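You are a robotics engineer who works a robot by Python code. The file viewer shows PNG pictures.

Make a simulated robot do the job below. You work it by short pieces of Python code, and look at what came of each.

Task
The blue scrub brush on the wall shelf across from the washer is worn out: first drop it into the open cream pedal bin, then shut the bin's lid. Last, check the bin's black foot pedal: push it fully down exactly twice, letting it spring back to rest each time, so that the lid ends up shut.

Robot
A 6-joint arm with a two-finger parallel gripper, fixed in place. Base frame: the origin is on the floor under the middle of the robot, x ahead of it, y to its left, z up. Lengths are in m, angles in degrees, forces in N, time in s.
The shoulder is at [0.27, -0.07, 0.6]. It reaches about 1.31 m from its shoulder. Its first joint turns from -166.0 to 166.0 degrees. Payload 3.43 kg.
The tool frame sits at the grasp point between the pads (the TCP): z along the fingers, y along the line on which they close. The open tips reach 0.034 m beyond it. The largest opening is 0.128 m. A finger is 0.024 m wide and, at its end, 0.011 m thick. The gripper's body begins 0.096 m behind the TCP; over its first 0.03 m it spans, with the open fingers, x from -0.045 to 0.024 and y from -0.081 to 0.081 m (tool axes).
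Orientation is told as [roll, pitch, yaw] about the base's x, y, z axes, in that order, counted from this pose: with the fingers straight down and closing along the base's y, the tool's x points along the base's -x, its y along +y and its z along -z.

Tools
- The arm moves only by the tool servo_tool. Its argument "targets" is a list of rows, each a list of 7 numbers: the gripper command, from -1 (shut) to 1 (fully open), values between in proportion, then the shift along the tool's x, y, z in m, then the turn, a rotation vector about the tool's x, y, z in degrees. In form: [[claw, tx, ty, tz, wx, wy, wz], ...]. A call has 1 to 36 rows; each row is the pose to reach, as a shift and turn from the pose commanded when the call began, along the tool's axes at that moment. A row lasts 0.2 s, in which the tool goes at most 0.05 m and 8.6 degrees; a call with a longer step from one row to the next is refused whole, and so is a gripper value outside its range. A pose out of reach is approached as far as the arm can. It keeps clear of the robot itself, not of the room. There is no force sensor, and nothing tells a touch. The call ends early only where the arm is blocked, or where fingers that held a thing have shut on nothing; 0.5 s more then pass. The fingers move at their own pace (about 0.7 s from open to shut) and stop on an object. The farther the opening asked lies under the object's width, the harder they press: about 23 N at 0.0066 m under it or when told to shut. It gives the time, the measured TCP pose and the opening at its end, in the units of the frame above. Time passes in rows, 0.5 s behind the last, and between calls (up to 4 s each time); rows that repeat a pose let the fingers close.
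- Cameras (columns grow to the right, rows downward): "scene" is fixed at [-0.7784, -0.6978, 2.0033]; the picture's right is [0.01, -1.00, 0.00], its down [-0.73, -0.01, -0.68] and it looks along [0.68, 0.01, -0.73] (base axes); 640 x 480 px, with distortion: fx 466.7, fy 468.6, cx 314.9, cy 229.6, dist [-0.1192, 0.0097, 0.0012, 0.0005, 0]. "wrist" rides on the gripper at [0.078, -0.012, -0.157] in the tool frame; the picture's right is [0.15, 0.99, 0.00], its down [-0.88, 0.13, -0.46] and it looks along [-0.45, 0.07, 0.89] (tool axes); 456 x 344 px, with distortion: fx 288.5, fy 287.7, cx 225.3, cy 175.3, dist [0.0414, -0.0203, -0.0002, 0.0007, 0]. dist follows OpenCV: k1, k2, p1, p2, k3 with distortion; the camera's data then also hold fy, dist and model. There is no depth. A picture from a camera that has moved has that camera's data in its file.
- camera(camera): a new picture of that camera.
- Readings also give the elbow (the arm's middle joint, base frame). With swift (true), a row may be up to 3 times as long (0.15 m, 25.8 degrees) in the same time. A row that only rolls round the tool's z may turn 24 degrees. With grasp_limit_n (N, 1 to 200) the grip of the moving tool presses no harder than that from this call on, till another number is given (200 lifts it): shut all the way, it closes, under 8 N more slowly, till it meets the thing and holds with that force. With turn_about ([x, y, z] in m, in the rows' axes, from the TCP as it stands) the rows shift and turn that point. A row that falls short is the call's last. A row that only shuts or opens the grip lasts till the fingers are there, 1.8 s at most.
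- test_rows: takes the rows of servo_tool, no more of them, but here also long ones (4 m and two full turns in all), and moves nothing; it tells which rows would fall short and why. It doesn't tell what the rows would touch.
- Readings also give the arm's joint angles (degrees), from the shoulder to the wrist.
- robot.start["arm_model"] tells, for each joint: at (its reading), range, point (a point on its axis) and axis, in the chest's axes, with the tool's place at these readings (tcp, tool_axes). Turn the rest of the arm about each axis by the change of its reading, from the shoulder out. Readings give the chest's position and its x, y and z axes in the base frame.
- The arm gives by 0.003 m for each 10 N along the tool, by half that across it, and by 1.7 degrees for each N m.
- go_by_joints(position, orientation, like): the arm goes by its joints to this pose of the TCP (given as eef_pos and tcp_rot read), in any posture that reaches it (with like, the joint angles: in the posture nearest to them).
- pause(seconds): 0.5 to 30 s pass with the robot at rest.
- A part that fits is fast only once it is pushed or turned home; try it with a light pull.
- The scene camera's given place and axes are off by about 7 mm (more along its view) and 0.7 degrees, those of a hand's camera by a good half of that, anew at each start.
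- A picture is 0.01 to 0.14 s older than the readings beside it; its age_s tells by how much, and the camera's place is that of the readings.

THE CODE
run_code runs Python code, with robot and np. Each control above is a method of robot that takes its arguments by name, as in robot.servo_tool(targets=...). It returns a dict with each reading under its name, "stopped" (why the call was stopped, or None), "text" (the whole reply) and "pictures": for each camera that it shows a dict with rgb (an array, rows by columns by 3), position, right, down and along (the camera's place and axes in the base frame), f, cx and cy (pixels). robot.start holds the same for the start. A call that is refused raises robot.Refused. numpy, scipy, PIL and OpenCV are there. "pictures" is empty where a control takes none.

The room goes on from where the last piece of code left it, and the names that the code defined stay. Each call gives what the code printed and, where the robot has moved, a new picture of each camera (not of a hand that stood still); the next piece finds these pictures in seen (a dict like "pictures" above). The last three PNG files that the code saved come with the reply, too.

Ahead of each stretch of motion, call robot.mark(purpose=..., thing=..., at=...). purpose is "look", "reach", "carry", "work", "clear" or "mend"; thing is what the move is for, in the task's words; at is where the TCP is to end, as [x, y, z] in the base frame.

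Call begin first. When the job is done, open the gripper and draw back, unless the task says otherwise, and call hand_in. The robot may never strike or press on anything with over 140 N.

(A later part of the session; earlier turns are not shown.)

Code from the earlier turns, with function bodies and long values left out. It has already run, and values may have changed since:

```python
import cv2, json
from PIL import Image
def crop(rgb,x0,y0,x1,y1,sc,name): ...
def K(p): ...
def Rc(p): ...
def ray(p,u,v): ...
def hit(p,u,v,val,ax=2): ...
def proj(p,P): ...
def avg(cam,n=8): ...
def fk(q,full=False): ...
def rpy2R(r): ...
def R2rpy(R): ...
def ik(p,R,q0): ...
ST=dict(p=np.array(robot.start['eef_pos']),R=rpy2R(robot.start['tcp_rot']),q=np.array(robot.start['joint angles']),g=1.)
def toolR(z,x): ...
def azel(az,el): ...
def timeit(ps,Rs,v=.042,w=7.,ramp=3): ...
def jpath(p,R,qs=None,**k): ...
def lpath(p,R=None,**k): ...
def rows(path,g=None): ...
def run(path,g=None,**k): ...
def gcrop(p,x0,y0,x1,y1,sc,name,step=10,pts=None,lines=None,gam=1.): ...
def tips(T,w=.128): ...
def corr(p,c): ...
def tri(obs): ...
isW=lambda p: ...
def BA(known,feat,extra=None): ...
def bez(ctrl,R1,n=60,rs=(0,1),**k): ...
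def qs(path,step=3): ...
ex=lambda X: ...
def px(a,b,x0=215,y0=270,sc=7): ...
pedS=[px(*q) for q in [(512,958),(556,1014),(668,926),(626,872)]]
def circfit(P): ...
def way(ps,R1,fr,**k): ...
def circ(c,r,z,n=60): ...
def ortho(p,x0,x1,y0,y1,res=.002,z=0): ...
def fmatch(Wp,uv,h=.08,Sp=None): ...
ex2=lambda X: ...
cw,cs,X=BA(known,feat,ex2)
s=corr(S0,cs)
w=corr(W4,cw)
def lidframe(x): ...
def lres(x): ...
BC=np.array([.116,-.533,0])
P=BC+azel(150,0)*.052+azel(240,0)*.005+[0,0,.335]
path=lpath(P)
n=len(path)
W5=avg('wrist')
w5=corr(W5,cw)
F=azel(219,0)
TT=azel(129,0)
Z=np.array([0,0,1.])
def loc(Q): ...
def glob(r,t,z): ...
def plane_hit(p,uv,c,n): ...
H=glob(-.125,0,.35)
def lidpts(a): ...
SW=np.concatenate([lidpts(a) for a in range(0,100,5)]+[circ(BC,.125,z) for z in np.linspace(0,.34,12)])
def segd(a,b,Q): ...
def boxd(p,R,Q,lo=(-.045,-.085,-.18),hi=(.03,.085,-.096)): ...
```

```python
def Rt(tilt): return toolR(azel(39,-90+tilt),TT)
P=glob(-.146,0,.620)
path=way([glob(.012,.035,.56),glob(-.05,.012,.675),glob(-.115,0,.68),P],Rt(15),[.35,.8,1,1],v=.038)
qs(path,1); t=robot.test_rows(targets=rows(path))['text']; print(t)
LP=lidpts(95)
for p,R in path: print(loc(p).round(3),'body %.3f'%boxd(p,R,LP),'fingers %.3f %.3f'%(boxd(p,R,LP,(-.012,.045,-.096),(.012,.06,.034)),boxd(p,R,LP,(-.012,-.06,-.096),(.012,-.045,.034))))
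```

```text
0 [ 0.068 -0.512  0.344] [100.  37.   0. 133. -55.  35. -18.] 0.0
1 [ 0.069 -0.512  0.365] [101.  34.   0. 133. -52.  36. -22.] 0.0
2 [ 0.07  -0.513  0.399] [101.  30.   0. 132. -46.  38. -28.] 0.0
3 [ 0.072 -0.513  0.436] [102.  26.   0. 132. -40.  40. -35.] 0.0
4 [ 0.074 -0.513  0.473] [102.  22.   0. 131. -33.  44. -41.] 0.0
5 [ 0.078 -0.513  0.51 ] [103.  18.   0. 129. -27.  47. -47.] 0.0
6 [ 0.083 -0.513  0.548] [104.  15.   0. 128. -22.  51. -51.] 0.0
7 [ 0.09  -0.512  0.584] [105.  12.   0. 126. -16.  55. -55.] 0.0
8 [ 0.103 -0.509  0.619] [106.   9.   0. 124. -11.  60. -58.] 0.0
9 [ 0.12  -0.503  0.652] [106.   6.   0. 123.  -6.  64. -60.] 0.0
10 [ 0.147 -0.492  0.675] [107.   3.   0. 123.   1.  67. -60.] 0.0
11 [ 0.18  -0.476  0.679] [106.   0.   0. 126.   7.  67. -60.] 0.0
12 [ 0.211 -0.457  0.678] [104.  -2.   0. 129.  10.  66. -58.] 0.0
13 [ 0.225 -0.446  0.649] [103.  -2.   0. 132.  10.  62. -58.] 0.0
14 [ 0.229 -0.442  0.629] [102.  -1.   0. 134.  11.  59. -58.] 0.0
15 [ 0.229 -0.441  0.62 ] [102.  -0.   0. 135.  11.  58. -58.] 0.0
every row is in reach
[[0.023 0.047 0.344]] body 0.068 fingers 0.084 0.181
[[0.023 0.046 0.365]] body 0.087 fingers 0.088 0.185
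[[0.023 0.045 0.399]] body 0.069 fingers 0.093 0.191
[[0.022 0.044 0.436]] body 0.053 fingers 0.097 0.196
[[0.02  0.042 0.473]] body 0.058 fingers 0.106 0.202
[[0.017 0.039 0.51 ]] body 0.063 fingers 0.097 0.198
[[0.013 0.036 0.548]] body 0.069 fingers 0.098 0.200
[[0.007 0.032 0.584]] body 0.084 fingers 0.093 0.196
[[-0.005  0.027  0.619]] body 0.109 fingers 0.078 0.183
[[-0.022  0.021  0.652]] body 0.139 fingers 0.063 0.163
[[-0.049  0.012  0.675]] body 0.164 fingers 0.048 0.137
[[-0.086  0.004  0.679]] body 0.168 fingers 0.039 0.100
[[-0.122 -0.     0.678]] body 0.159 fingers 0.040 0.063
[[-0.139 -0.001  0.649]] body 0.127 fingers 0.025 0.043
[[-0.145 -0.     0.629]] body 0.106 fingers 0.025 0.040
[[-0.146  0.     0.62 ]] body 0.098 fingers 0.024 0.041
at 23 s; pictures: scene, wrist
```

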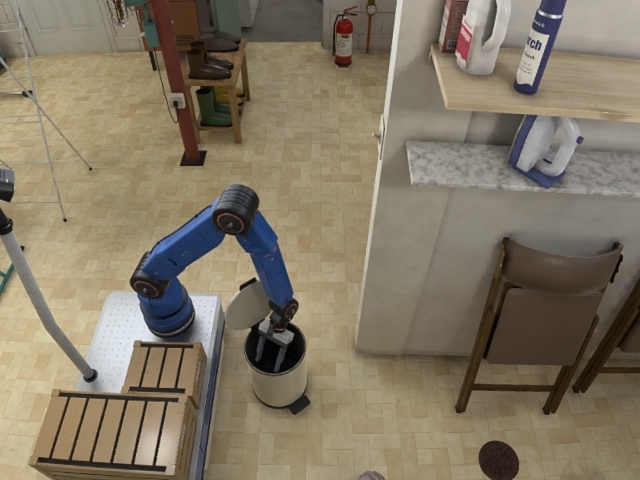

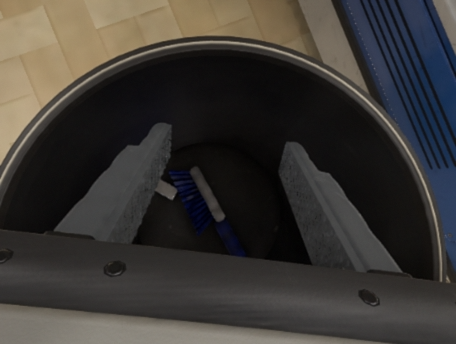

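```python
P=glob(-.151,0,.620)
path=way([glob(.012,.035,.56),glob(-.05,.012,.675),glob(-.122,0,.68),P],Rt(15),[.35,.8,1,1],v=.038)
robot.mark(purpose='reach',thing="bin's lid",at=P.tolist())
r=run(path,g=[.2]*4+[.4]*(len(path)-4))
W6=avg('wrist'); S6=avg('scene'); T6=(ST['mp'],ST['mR'])
gcrop(corr(W6,cw),0,0,456,300,3,'a.png',step=20,lines=[circ(BC,.123,.343),lidpts(95)[:48]],gam=.8)
gcrop(corr(S6,cs),205,230,325,420,5,'b.png',pts=tips(T6,.09))
```

```text
clock: 26.7
eef_pos: [0.2346, -0.4373, 0.6165]
tcp_rot: [15.1, 0.1, -50.8]
gripper_width: 0.0898
joint angles: [102.1, -0.6, 0.0, 135.4, 11.1, 57.6, -58.3]
elbow: [0.2611, -0.1083, 1.1733]
joints allow a turn about the tool's z of: [230.0, -110.0]
chest position: [0.2701, -0.0016, 0.5985]
chest axes: [[1.0, 0.0002, -0.001], [-0.0002, 1.0, 0.0016], [0.001, -0.0016, 1.0]]
err [ 0.0013  0.0007 -0.0035] [ 0.14 -0.01  0.2 ]
at 27 s; pictures: scene, wrist, a.png, b.png
```

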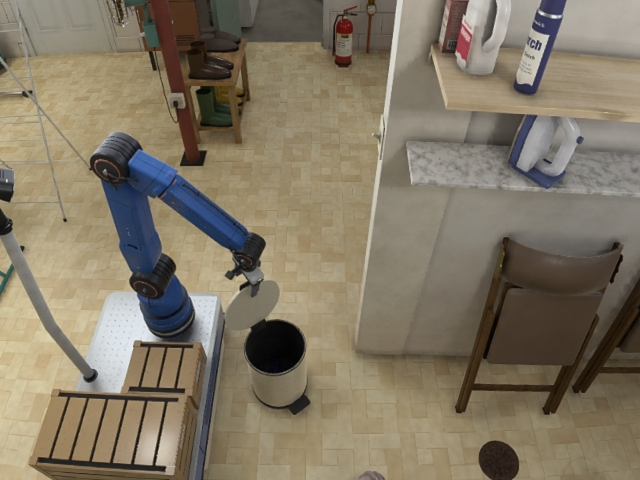

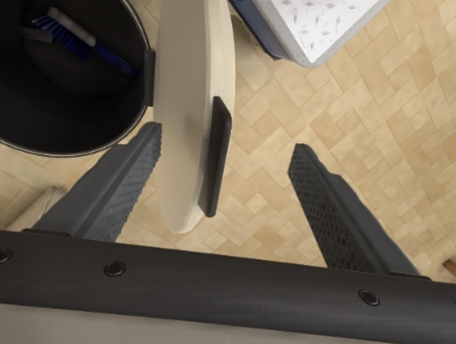

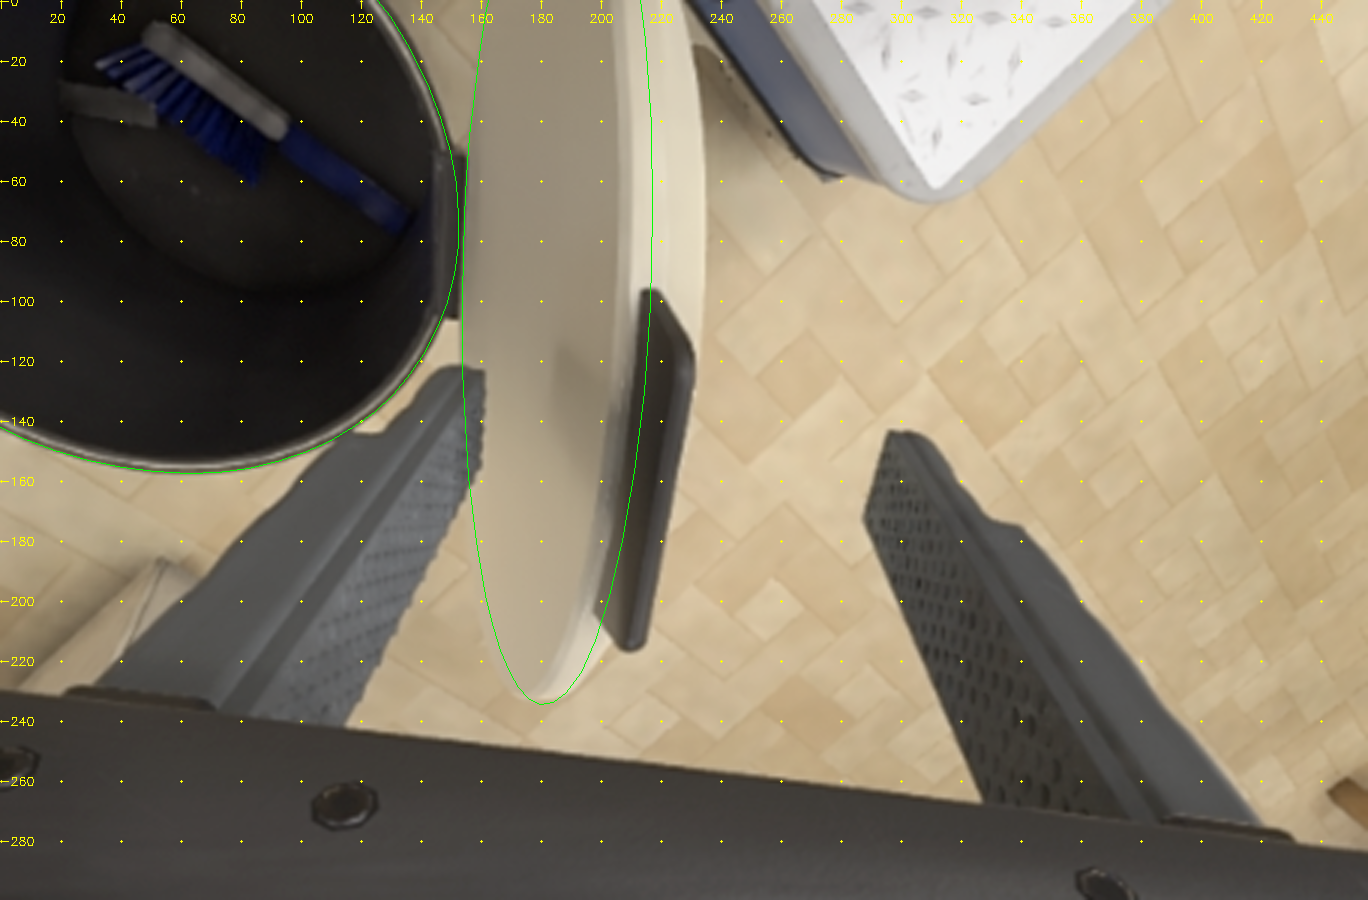

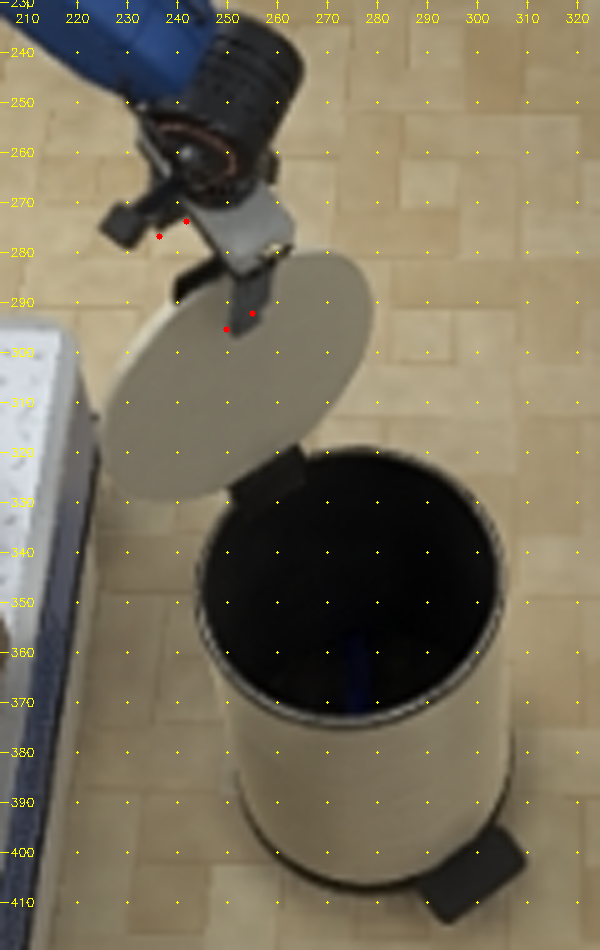

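```python
w6=corr(W6,cw)
print(loc(tri([(w6,(229,122)),(s,px(175,112))])),loc(tri([(w6,(210,215)),(s,px(278,54))])))
print('hinge block',loc(tri([(w6,(150,50)),(s,px(250,400))])),loc(tri([(w6,(150,106)),(s,px(348,343))])))
Hh=glob(-.122,0,.356)
d=loc(ST['p'])[0]-loc(Hh)[0]; a0=np.degrees(np.arctan2(d[2],d[0])); r0=np.hypot(d[0],d[2]); print(a0,r0)
ps=[];Rs=[]
for t in np.linspace(0,1,60):
    a=np.radians(a0+(18-a0)*t); rad=r0+(.256-r0)*min(1,2*t)
    ps.append(Hh+rad*(F*np.cos(a)+Z*np.sin(a))); Rs.append(Rt(15+27*t**1.3))
e=ps[-1]; print(loc(e))
for t in np.linspace(0,1,20)[1:]:
    ps.append(e+2*t*(1-t)*(F*.008-Z*.018)+t*t*(F*.075-Z*.024)); Rs.append(Rt(42))
path=timeit(ps,Rs,v=.024)
qs(path); print(len(path),robot.test_rows(targets=rows(path))['text'])
print(np.array([np.r_[loc(p+R@[0,-.032,.034])[0],loc(p+R@[0,-.043,.034])[0],loc(p+R@[0,.043,.034])[0]] for p,R in path])[-9:])
```

```text
[[-0.1499  0.0287  0.6157]] [[-0.1474 -0.0335  0.6159]]
hinge block [[-0.1173  0.0354  0.3719]] [[-0.1203 -0.0348  0.3594]]
96.2687209561442 0.26558802683856064
[[ 0.1215 -0.      0.4351]]
0 [ 0.229 -0.441  0.62 ] [102.  -0.   0. 135.  11.  58. -58.] 0.0
3 [ 0.184 -0.478  0.616] [108.   6.   0. 129.  11.  61. -63.] 0.0
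6 [ 0.132 -0.52   0.594] [113.  14.   0. 122.  12.  65. -68.] 0.0
9 [ 0.086 -0.557  0.555] [116.  23.   0. 115.  12.  68. -72.] 0.0
12 [ 0.048 -0.588  0.504] [119.  33.   0. 108.  13.  73. -75.] 0.0
15 [ 0.023 -0.608  0.441] [120.  42.   0. 101.  14.  76. -77.] 0.0
18 [-0.022 -0.645  0.413] [122.  48.   0.  92.  13.  80. -78.] 0.0
20 [-0.037 -0.657  0.411] [122.  50.   0.  89.  13.  82. -78.] 0.0
21 every row is in reach
[[ 0.0942 -0.      0.4576  0.1032 -0.      0.4514  0.0324 -0.      0.5001]
 [ 0.1051 -0.      0.4375  0.1139 -0.      0.4309  0.045  -0.      0.4824]
 [ 0.114   0.      0.4163  0.1226 -0.      0.4094  0.0558 -0.      0.4636]
 [ 0.121  -0.      0.3944  0.1293 -0.      0.3871  0.0647 -0.      0.4439]
 [ 0.1354 -0.      0.3773  0.1436 -0.      0.3699  0.0796 -0.      0.4275]
 [ 0.1578 -0.      0.3701  0.166  -0.      0.3628  0.1021 -0.      0.4203]
 [ 0.1787 -0.      0.3665  0.1869 -0.      0.3591  0.123  -0.      0.4167]
 [ 0.192  -0.      0.365   0.2002 -0.      0.3576  0.1363 -0.      0.4151]
 [ 0.1975 -0.      0.3644  0.2057 -0.      0.3571  0.1418 -0.      0.4146]]
at 27 s; pictures: scene, wrist
```

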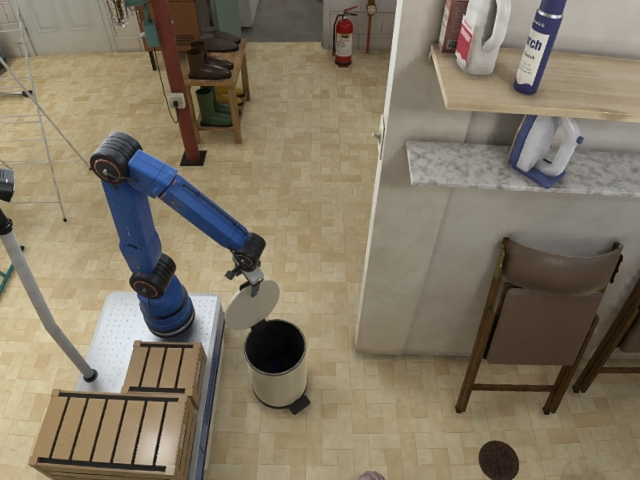

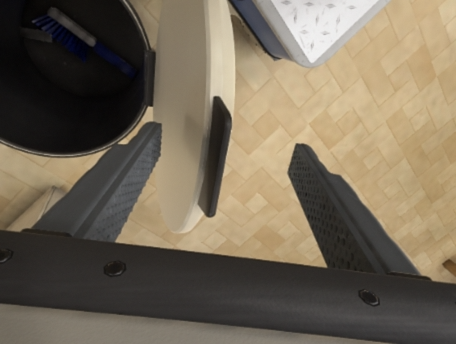

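```python
robot.mark(purpose='work',thing="bin's lid",at=path[-1][0].tolist())
r=run(path,g=[.25,.1]+[0.]*(len(path)-2))
W7=avg('wrist'); S7=avg('scene'); T7=(ST['mp'],ST['mR'])
gcrop(corr(W7,cw),0,0,456,300,3,'a.png',step=20,lines=[circ(BC,.123,.343),circ(BC,.125,0)],gam=.8)
gcrop(corr(S7,cs),225,290,345,430,6,'b.png',pts=tips(T7,.064))
```

```text
clock: 31.3
eef_pos: [-0.0347, -0.6575, 0.4069]
tcp_rot: [42.1, 0.2, -50.9]
gripper_width: 0.0639
joint angles: [122.2, 49.6, 0.0, 89.6, 12.5, 81.4, -77.7]
elbow: [0.024, -0.4658, 0.9373]
joints allow a turn about the tool's z of: [250.0, -90.0]
chest position: [0.2703, -0.0022, 0.5983]
chest axes: [[1.0, 0.0, -0.0004], [0.0, 1.0, 0.0033], [0.0004, -0.0033, 1.0]]
err [ 0.002  -0.0009 -0.0042] [0.22 0.05 0.1 ]
at 31 s; pictures: scene, wrist, a.png, b.png
```

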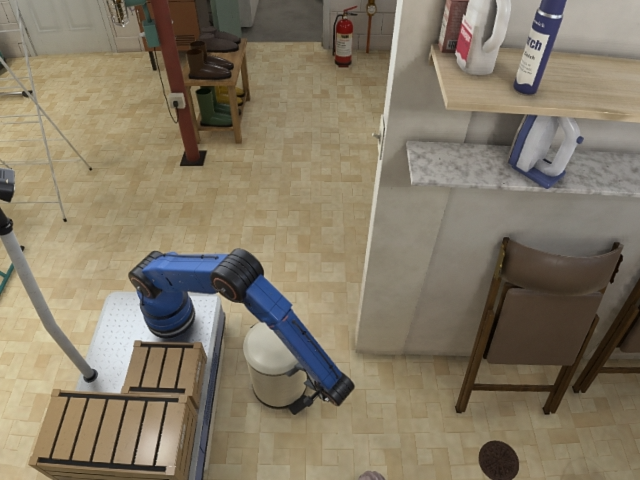

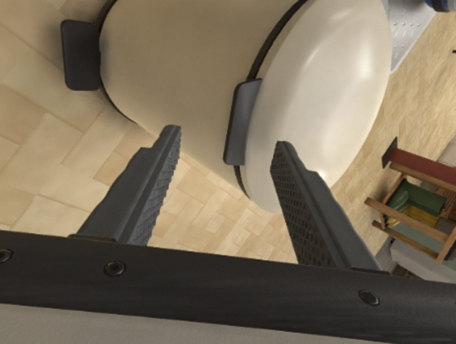

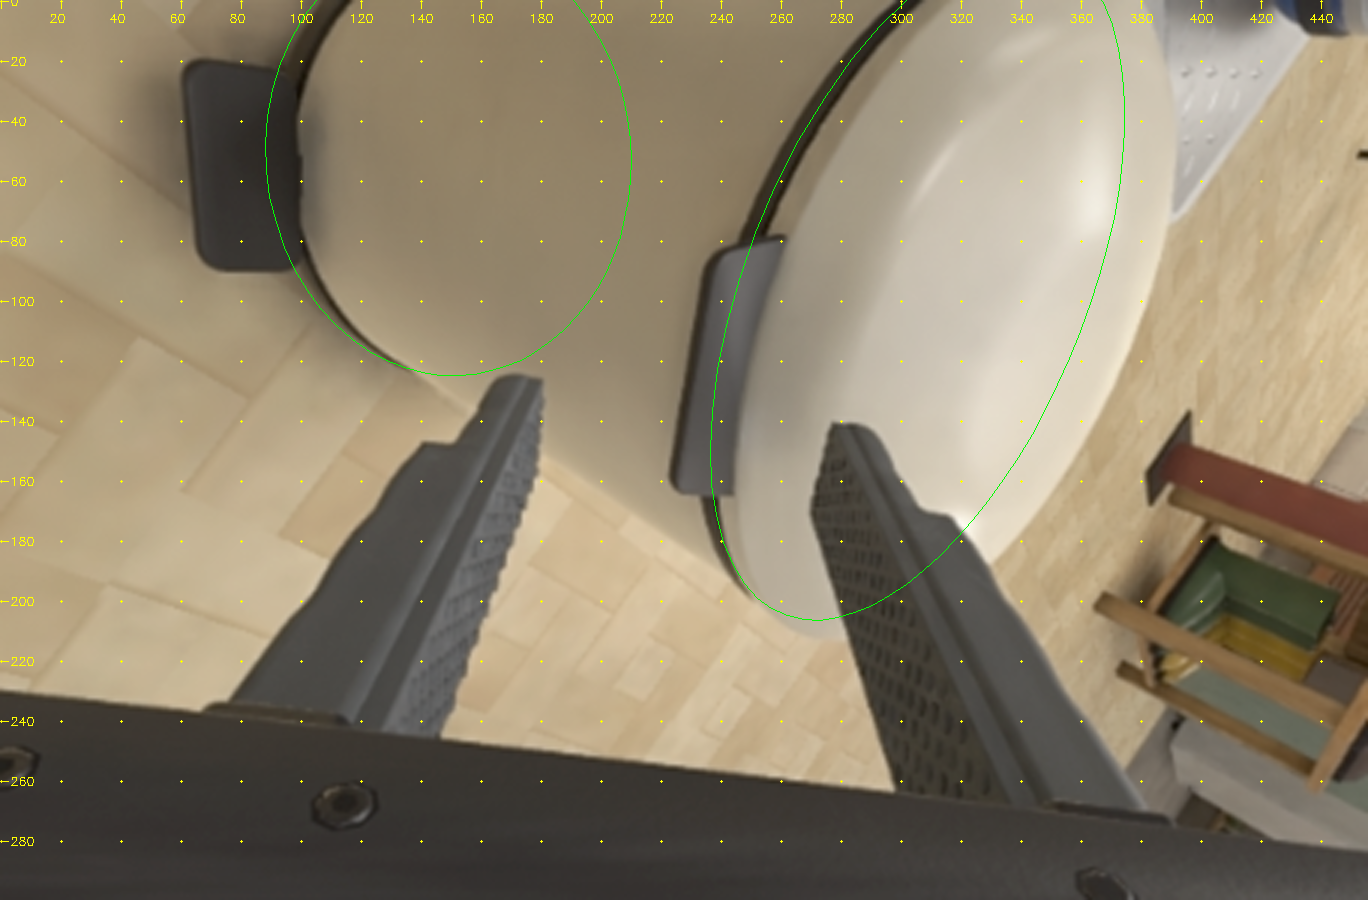

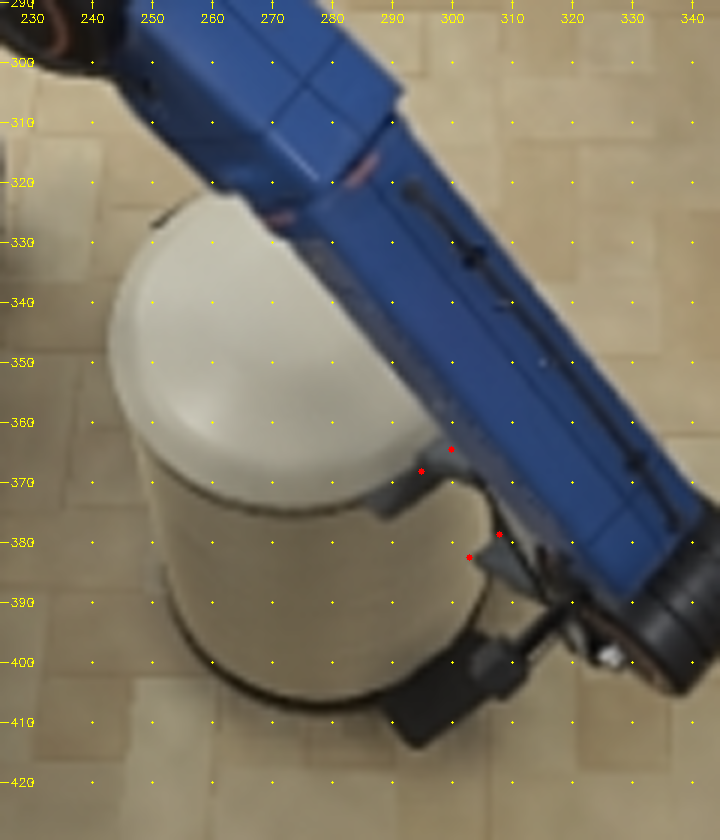

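```python
w7=corr(W7,cw)
print(loc(tri([(w7,(60,18.5)),(s,pedS[1])])),loc(tri([(w7,(66,90)),(s,pedS[2])])))
Rp=Rt(33)
P=glob(.152,0,.10)-Rp[:,2]*.034
path=way([glob(.205,0,.30),P],Rp,[.3,1])
CL=np.concatenate([lidpts(0)]+[circ(BC,.125,z) for z in np.linspace(0,.34,35)])
Q=qs(path,20)
for (p,R),q in zip(path,Q):
    pt=fk(q,True)[2]; print(loc(p).round(3),'body %.3f fore %.3f wrist %.3f upper %.3f'%(boxd(p,R,CL),segd(pt[4],pt[5],CL),segd(pt[5],p-R[:,2]*.15,CL),segd(pt[1],pt[3],CL)))
t=robot.test_rows(targets=rows(path))['text']; print(t)
if 'every row' in t and min(boxd(p,R,CL) for p,R in path)>.02:
    robot.mark(purpose='reach',thing="bin's black foot pedal",at=P.tolist())
    r=run(path,g=-1)
    W8=avg('wrist'); S8=avg('scene'); T8=(ST['mp'],ST['mR'])
    gcrop(corr(W8,cw),0,0,456,300,3,'a.png',step=20,lines=[circ(BC,.123,0)],gam=.6)
    gcrop(corr(S8,cs),225,290,345,430,6,'b.png',pts=tips(T8,.0))
    gcrop(w7,40,0,140,110,8,'c.png',gam=.5)
```

```text
[[0.1767 0.0491 0.056 ]] [[ 0.1938 -0.0257  0.1126]]
0 [-0.038 -0.658  0.402] [122.  50.   0.  89.  13.  81. -78.] 0.0
9 [-0.017 -0.64   0.129] [121.  68.   0.  91.  14.  53. -81.] 0.0
[[ 0.198 -0.     0.402]] body 0.155 fore 0.311 wrist 0.210 upper 0.399
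[[ 0.201 -0.     0.38 ]] body 0.141 fore 0.298 wrist 0.198 upper 0.395
[[0.204 0.    0.346]] body 0.116 fore 0.278 wrist 0.180 upper 0.388
[[ 0.205 -0.     0.307]] body 0.085 fore 0.255 wrist 0.164 upper 0.379
[[ 0.203 -0.     0.268]] body 0.058 fore 0.233 wrist 0.152 upper 0.370
[[ 0.198 -0.     0.23 ]] body 0.044 fore 0.208 wrist 0.143 upper 0.361
[[ 0.19  -0.     0.192]] body 0.043 fore 0.184 wrist 0.137 upper 0.352
[[ 0.18  -0.     0.158]] body 0.039 fore 0.162 wrist 0.137 upper 0.343
[[ 0.173 -0.     0.137]] body 0.030 fore 0.148 wrist 0.131 upper 0.337
[[ 0.171 -0.     0.129]] body 0.027 fore 0.142 wrist 0.127 upper 0.335
every row is in reach
clock: 33.8
eef_pos: [-0.0153, -0.6407, 0.1256]
tcp_rot: [33.1, -0.1, -50.8]
gripper_width: 0.0001
joint angles: [121.0, 67.6, 0.0, 91.3, 13.7, 53.2, -81.6]
elbow: [-0.0103, -0.5375, 0.7738]
joints allow a turn about the tool's z of: [250.0, -90.0]
chest position: [0.2703, -0.0022, 0.5983]
chest axes: [[1.0, 0.0, -0.0004], [0.0, 1.0, 0.0034], [0.0004, -0.0034, 1.0]]
err [ 0.0012 -0.0004 -0.0029] [-0.01 -0.14  0.2 ]
at 34 s; pictures: scene, wrist, a.png, b.png, c.png
```

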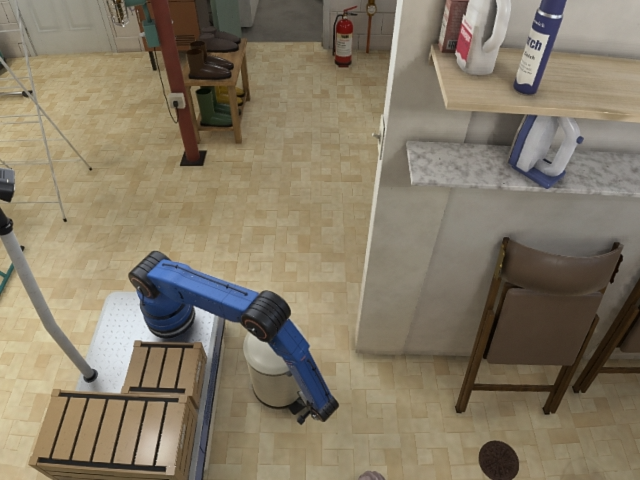

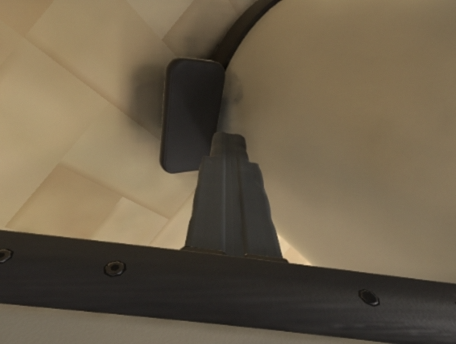

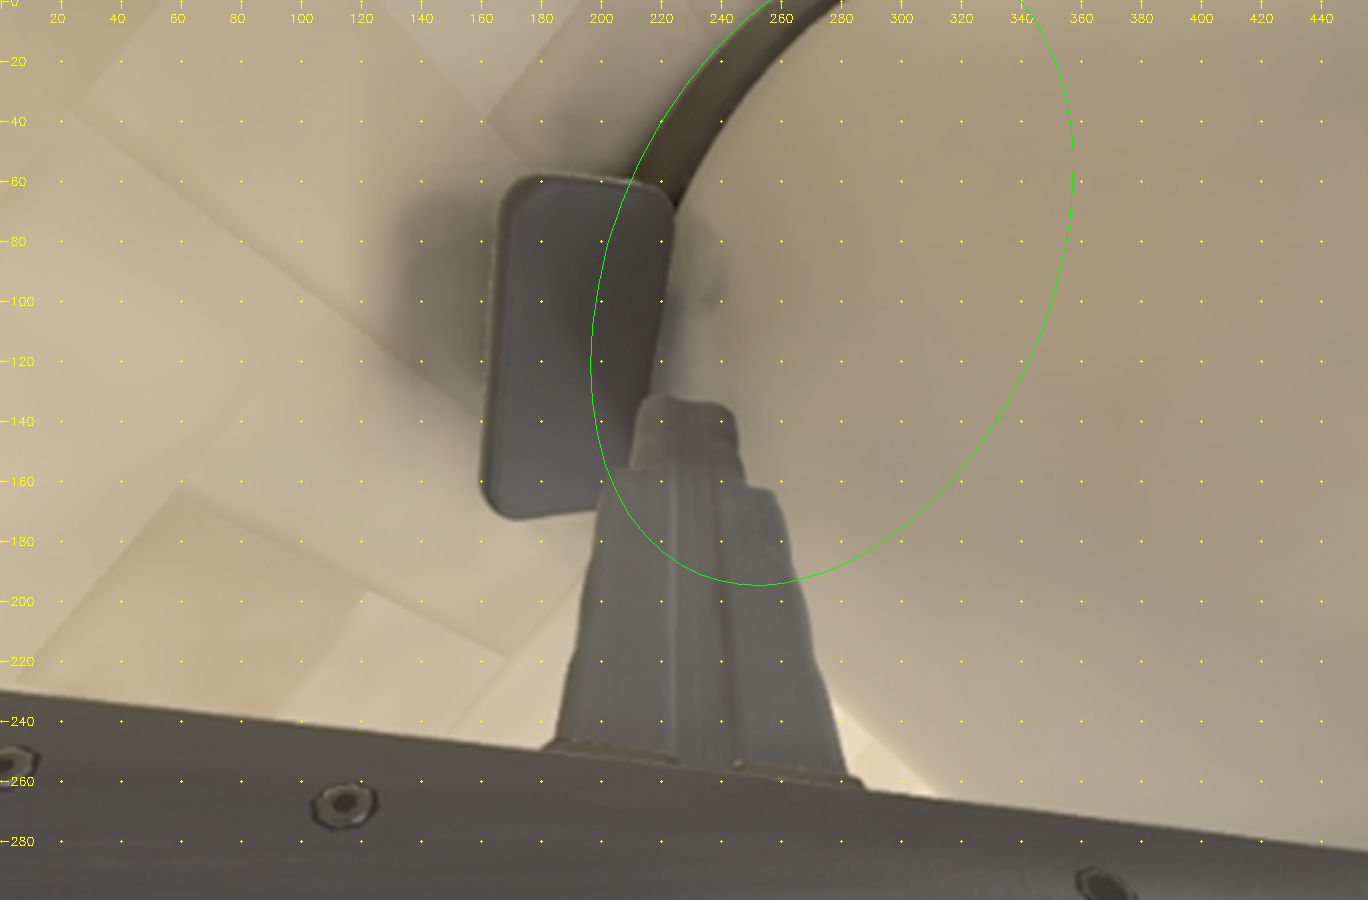

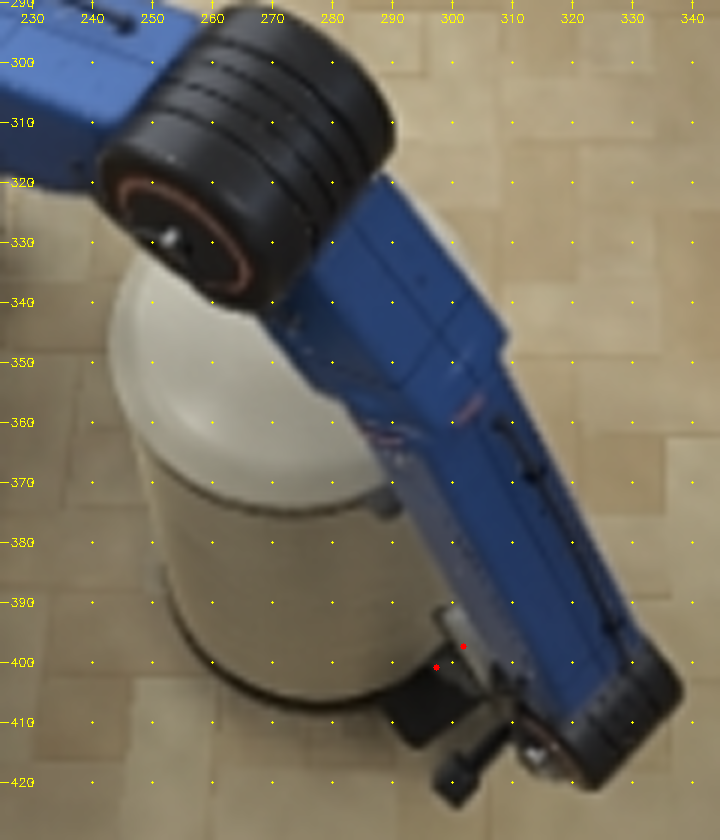

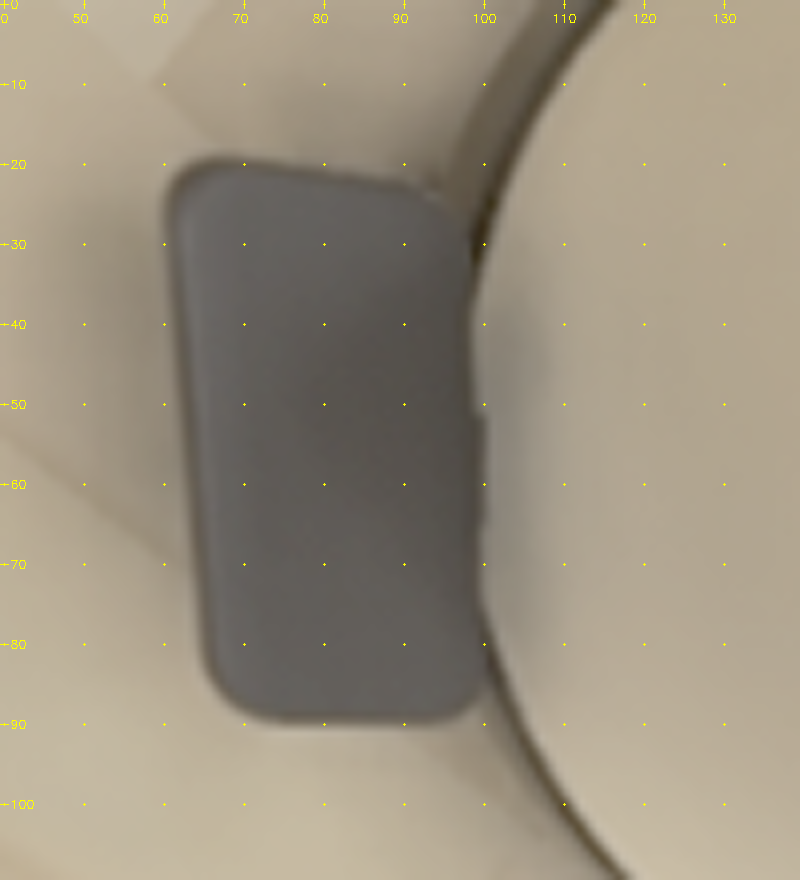

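```python
w8=corr(W8,cw)
E={'out':[(w7,(62,30)),(w7,(66.3,80)),(w8,(166,80)),(w8,(161.7,155))],
   'in':[(w8,(224,80)),(w8,(216.5,125))],
   'tp':[(w7,(70,20.3)),(w7,(88,22.8)),(w8,(180,59)),(w8,(210,61.5))],
   'tm':[(w7,(75,90)),(w7,(92,90)),(w8,(175,172.5)),(w8,(195,169.7))]}
for z in(.025,.03,.035,.04,.045,.05):
    print(z,{k:[round(float(loc(hit(p,*q,z))[0,0 if k in('out','in') else 1]),4) for p,q in v] for k,v in E.items()})
print('floor pts',loc(tri([(w7,(58,9.5)),(w8,(162,40.5))])),loc(tri([(w7,(46,112)),(w8,(59,162))])))
print('tip',loc(ST['mp']+ST['mR']@[0,-.009,.034]))
gcrop(w8,130,30,270,190,6,'a.png',gam=.5)
```

```text
0.025 {'out': [0.1665, 0.1675, 0.1675, 0.1677], 'in': [0.1131, 0.1142], 'tp': [0.0474, 0.0474, 0.0451, 0.0454], 'tm': [-0.0478, -0.0479, -0.0554, -0.0554]}
0.03 {'out': [0.1679, 0.1689, 0.1697, 0.1699], 'in': [0.1165, 0.1176], 'tp': [0.0476, 0.0476, 0.0457, 0.046], 'tm': [-0.0466, -0.0467, -0.0525, -0.0525]}
0.035 {'out': [0.1694, 0.1704, 0.1719, 0.172], 'in': [0.1199, 0.121], 'tp': [0.0478, 0.0478, 0.0463, 0.0466], 'tm': [-0.0454, -0.0456, -0.0497, -0.0497]}
0.04 {'out': [0.1708, 0.1718, 0.1741, 0.1742], 'in': [0.1233, 0.1244], 'tp': [0.048, 0.0481, 0.0469, 0.0471], 'tm': [-0.0442, -0.0444, -0.0468, -0.0468]}
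0.045 {'out': [0.1722, 0.1732, 0.1762, 0.1764], 'in': [0.1267, 0.1278], 'tp': [0.0482, 0.0483, 0.0475, 0.0477], 'tm': [-0.043, -0.0432, -0.0439, -0.0439]}
0.05 {'out': [0.1736, 0.1746, 0.1784, 0.1785], 'in': [0.1301, 0.1311], 'tp': [0.0485, 0.0485, 0.0481, 0.0483], 'tm': [-0.0418, -0.042, -0.0411, -0.041]}
floor pts [[0.1645 0.0566 0.0074]] [[ 0.2227 -0.0598  0.0189]]
tip [[ 0.1588 -0.0011  0.0922]]
at 34 s; pictures: a.png
```

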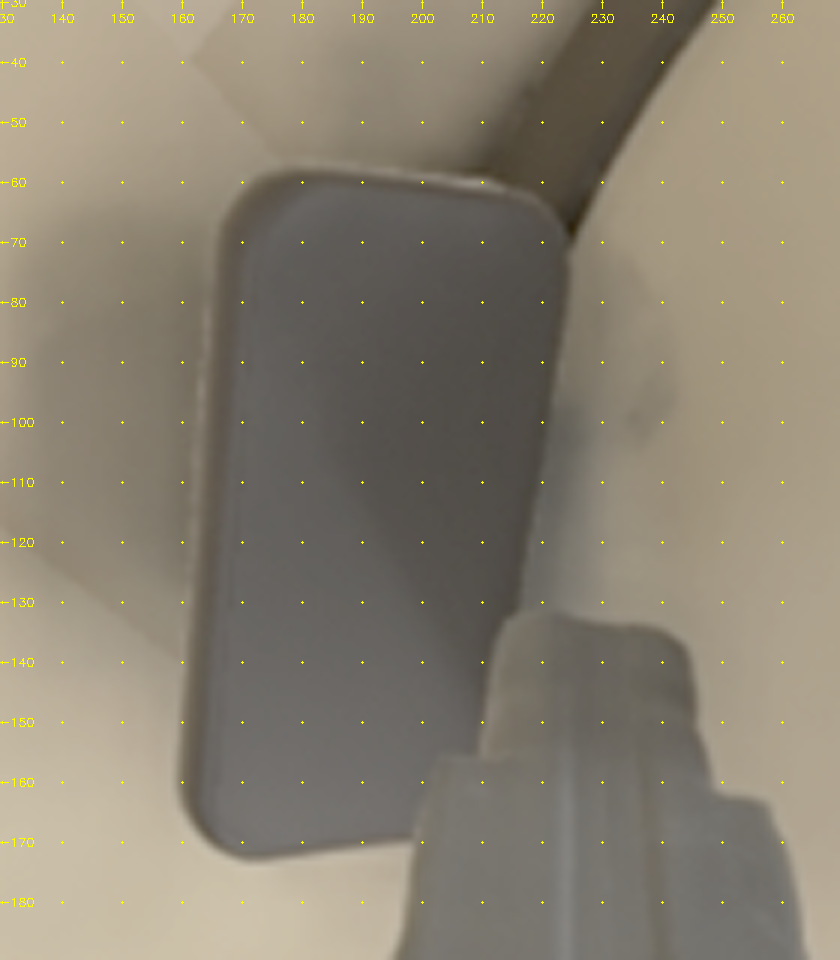

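```python
PP=ST['p'].copy(); ZT=.0922   # free tip height at the commanded pose PP
def zrows(zs): return [(PP+Z*(z-ZT),Rp) for z in zs]
LOG=[]
def look(tag):
    Wn=avg('wrist',4); Sn=avg('scene',4); tip=loc(ST['mp']+ST['mR']@[0,-.009,.034])[0]; cmd=ST['p'][2]-PP[2]+ZT
    LOG.append((tag,cmd,tip,Wn,Sn)); print(tag,'asked %.4f'%cmd,'tip',tip,'give %.4f'%(tip[2]-cmd))
    rect=np.array([glob(a,b,.043) for a,b in[(.125,.047),(.175,.047),(.175,-.045),(.125,-.045),(.125,.047)]])
    gcrop(corr(Wn,cw),120,20,340,240,4,'a.png',lines=[rect,circ(BC,.123,0)],gam=.5)
    gcrop(corr(Sn,cs),215,270,345,430,5,'b.png')
zs=[.085,.072,.060,.052,.048,.045,.042,.039,.036,.033,.030,.027,.025]
robot.mark(purpose='work',thing="bin's black foot pedal",at=zrows([.015])[0][0].tolist())
r=run(zrows(zs)); look('p1a')
```

```text
clock: 36.7
eef_pos: [-0.0156, -0.641, 0.0618]
tcp_rot: [33.1, -0.3, -50.9]
gripper_width: 0.0001
joint angles: [120.9, 73.4, 0.0, 87.4, 14.4, 51.4, -82.3]
elbow: [-0.0157, -0.5502, 0.7213]
joints allow a turn about the tool's z of: [250.0, -90.0]
chest position: [0.2702, -0.0021, 0.5983]
chest axes: [[1.0, -0.0001, -0.0004], [0.0001, 1.0, 0.003], [0.0004, -0.003, 1.0]]
err [ 0.0009 -0.0007  0.0005] [-0.17 -0.27  0.1 ]
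p1a asked 0.0250 tip [ 0.1592 -0.0013  0.0284] give 0.0034
at 37 s; pictures: scene, wrist, a.png, b.png
```

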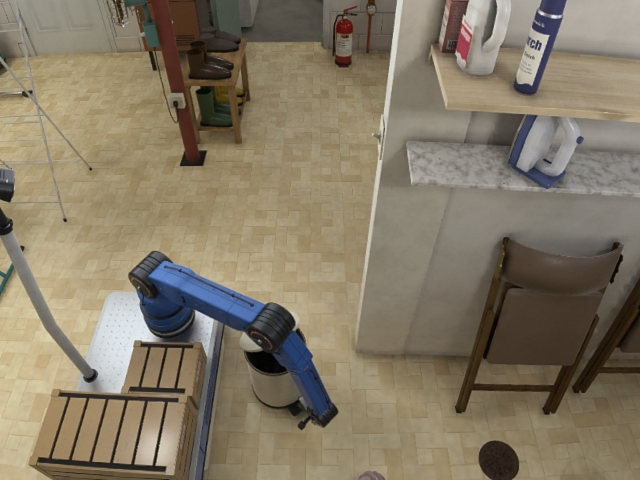

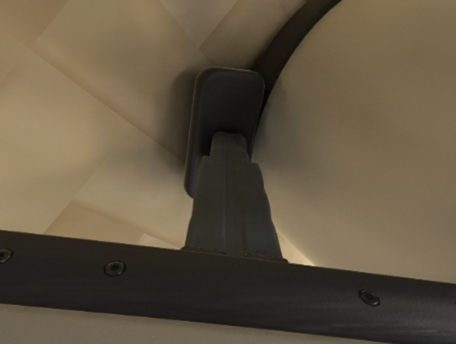

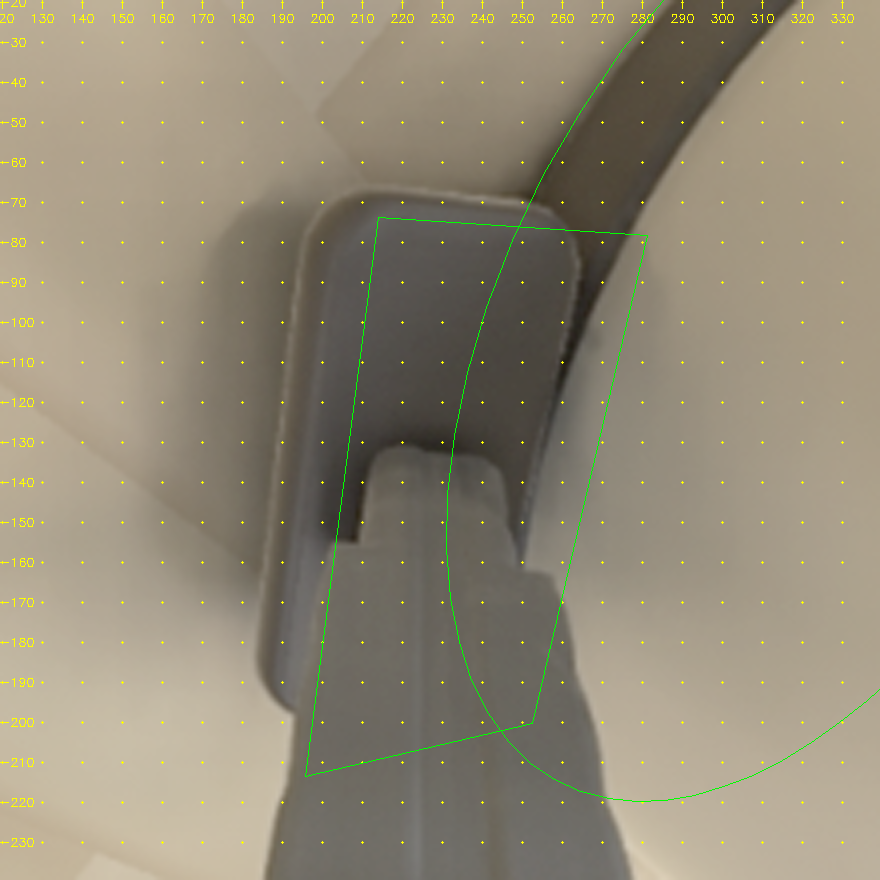

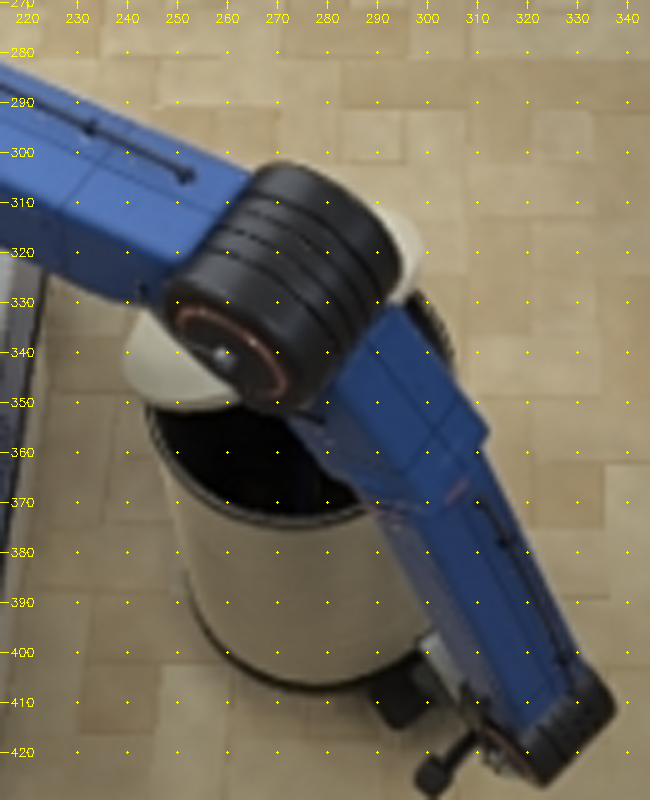

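```python
r=run(zrows([.023,.021,.019,.0175,.016,.0145])); look('p1b')
gcrop(corr(LOG[0][4],cs),215,270,345,390,6,'c.png',lines=[lidpts(a)[:48] for a in(40,)])
```

```text
clock: 38.4
eef_pos: [-0.015, -0.6422, 0.0492]
tcp_rot: [33.4, -0.1, -51.0]
gripper_width: 0.0001
joint angles: [120.9, 74.6, 0.0, 86.4, 14.3, 51.4, -82.2]
elbow: [-0.0163, -0.5552, 0.7069]
joints allow a turn about the tool's z of: [250.0, -90.0]
chest position: [0.2703, -0.0021, 0.5983]
chest axes: [[1.0, 0.0, -0.0004], [0.0, 1.0, 0.0032], [0.0004, -0.0032, 1.0]]
err [ 0.0015 -0.0019 -0.0016] [ 0.17 -0.37  0.  ]
p1b asked 0.0145 tip [ 0.1593 -0.0025  0.0159] give 0.0014
at 39 s; pictures: scene, wrist, a.png, b.png, c.png
```

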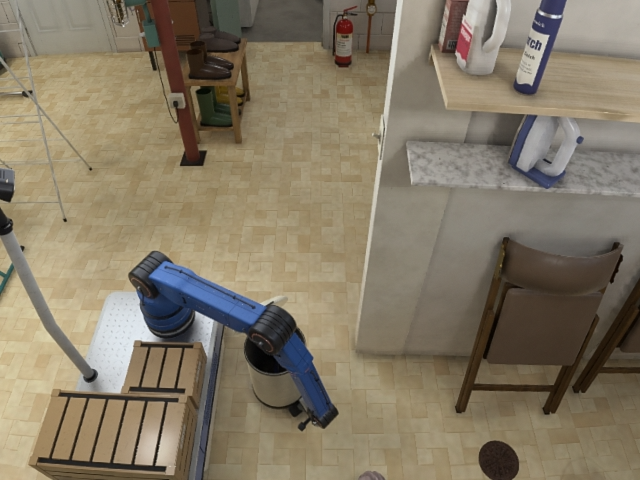

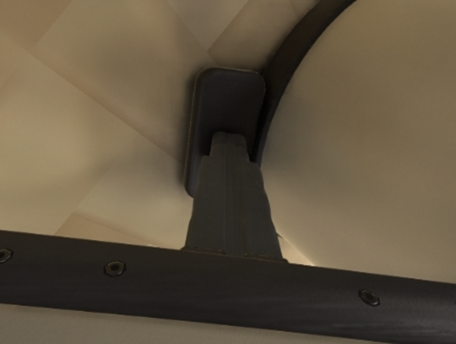

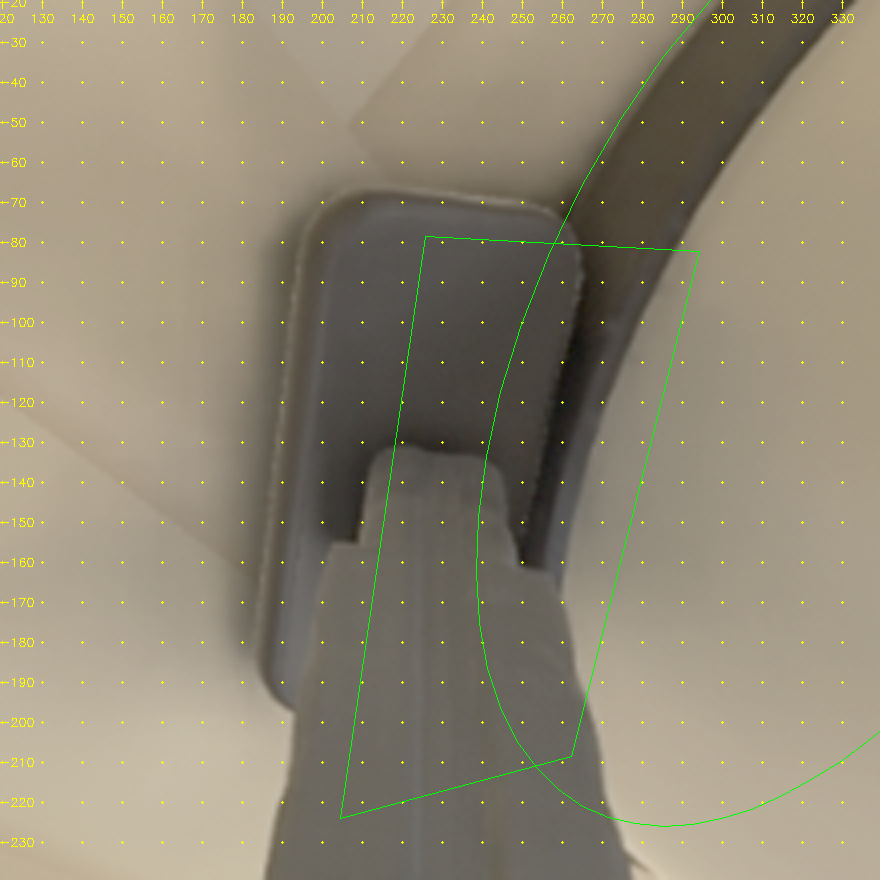

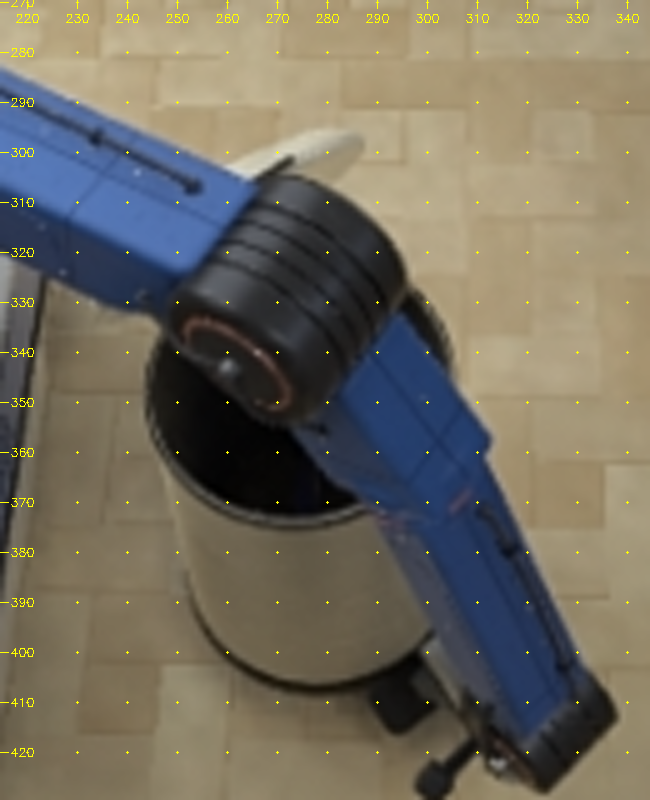

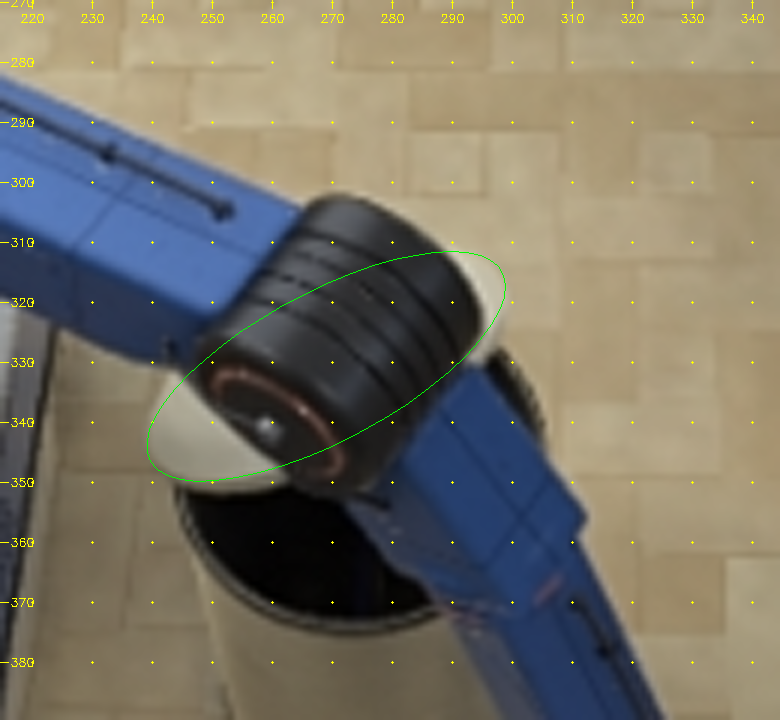

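```python
r=run(zrows([.0132,.012,.0107,.0095])); look('p1c')
a=LOG[1][4]['rgb'][280:330,245:305]; b=LOG[2][4]['rgb'][280:330,245:305]
Image.fromarray(cv2.resize(np.hstack([a,b]),None,fx=10,fy=10,interpolation=cv2.INTER_CUBIC)).save('c.png')
for an in(65,70,75,80): uv=proj(s,lidpts(an)[:48]); print(an,uv[uv[:,0].argmax()])
```

```text
clock: 39.4
eef_pos: [-0.0144, -0.6419, 0.0476]
tcp_rot: [33.6, -0.1, -50.8]
gripper_width: 0.0001
joint angles: [120.9, 74.8, 0.0, 86.2, 14.2, 51.6, -82.1]
elbow: [-0.0186, -0.5568, 0.7063]
joints allow a turn about the tool's z of: [250.0, -90.0]
chest position: [0.2703, -0.002, 0.5983]
chest axes: [[1.0, 0.0, -0.0004], [0.0, 1.0, 0.0029], [0.0004, -0.0029, 1.0]]
err [ 0.0021 -0.0016  0.0018] [ 0.3  -0.53  0.2 ]
p1c asked 0.0095 tip [ 0.1586 -0.0026  0.0143] give 0.0048
65 [289.1074 299.2151]
70 [287.155  296.3735]
75 [285.2774 294.8853]
80 [283.4926 292.5706]
at 39 s; pictures: scene, wrist, a.png, b.png, c.png
```

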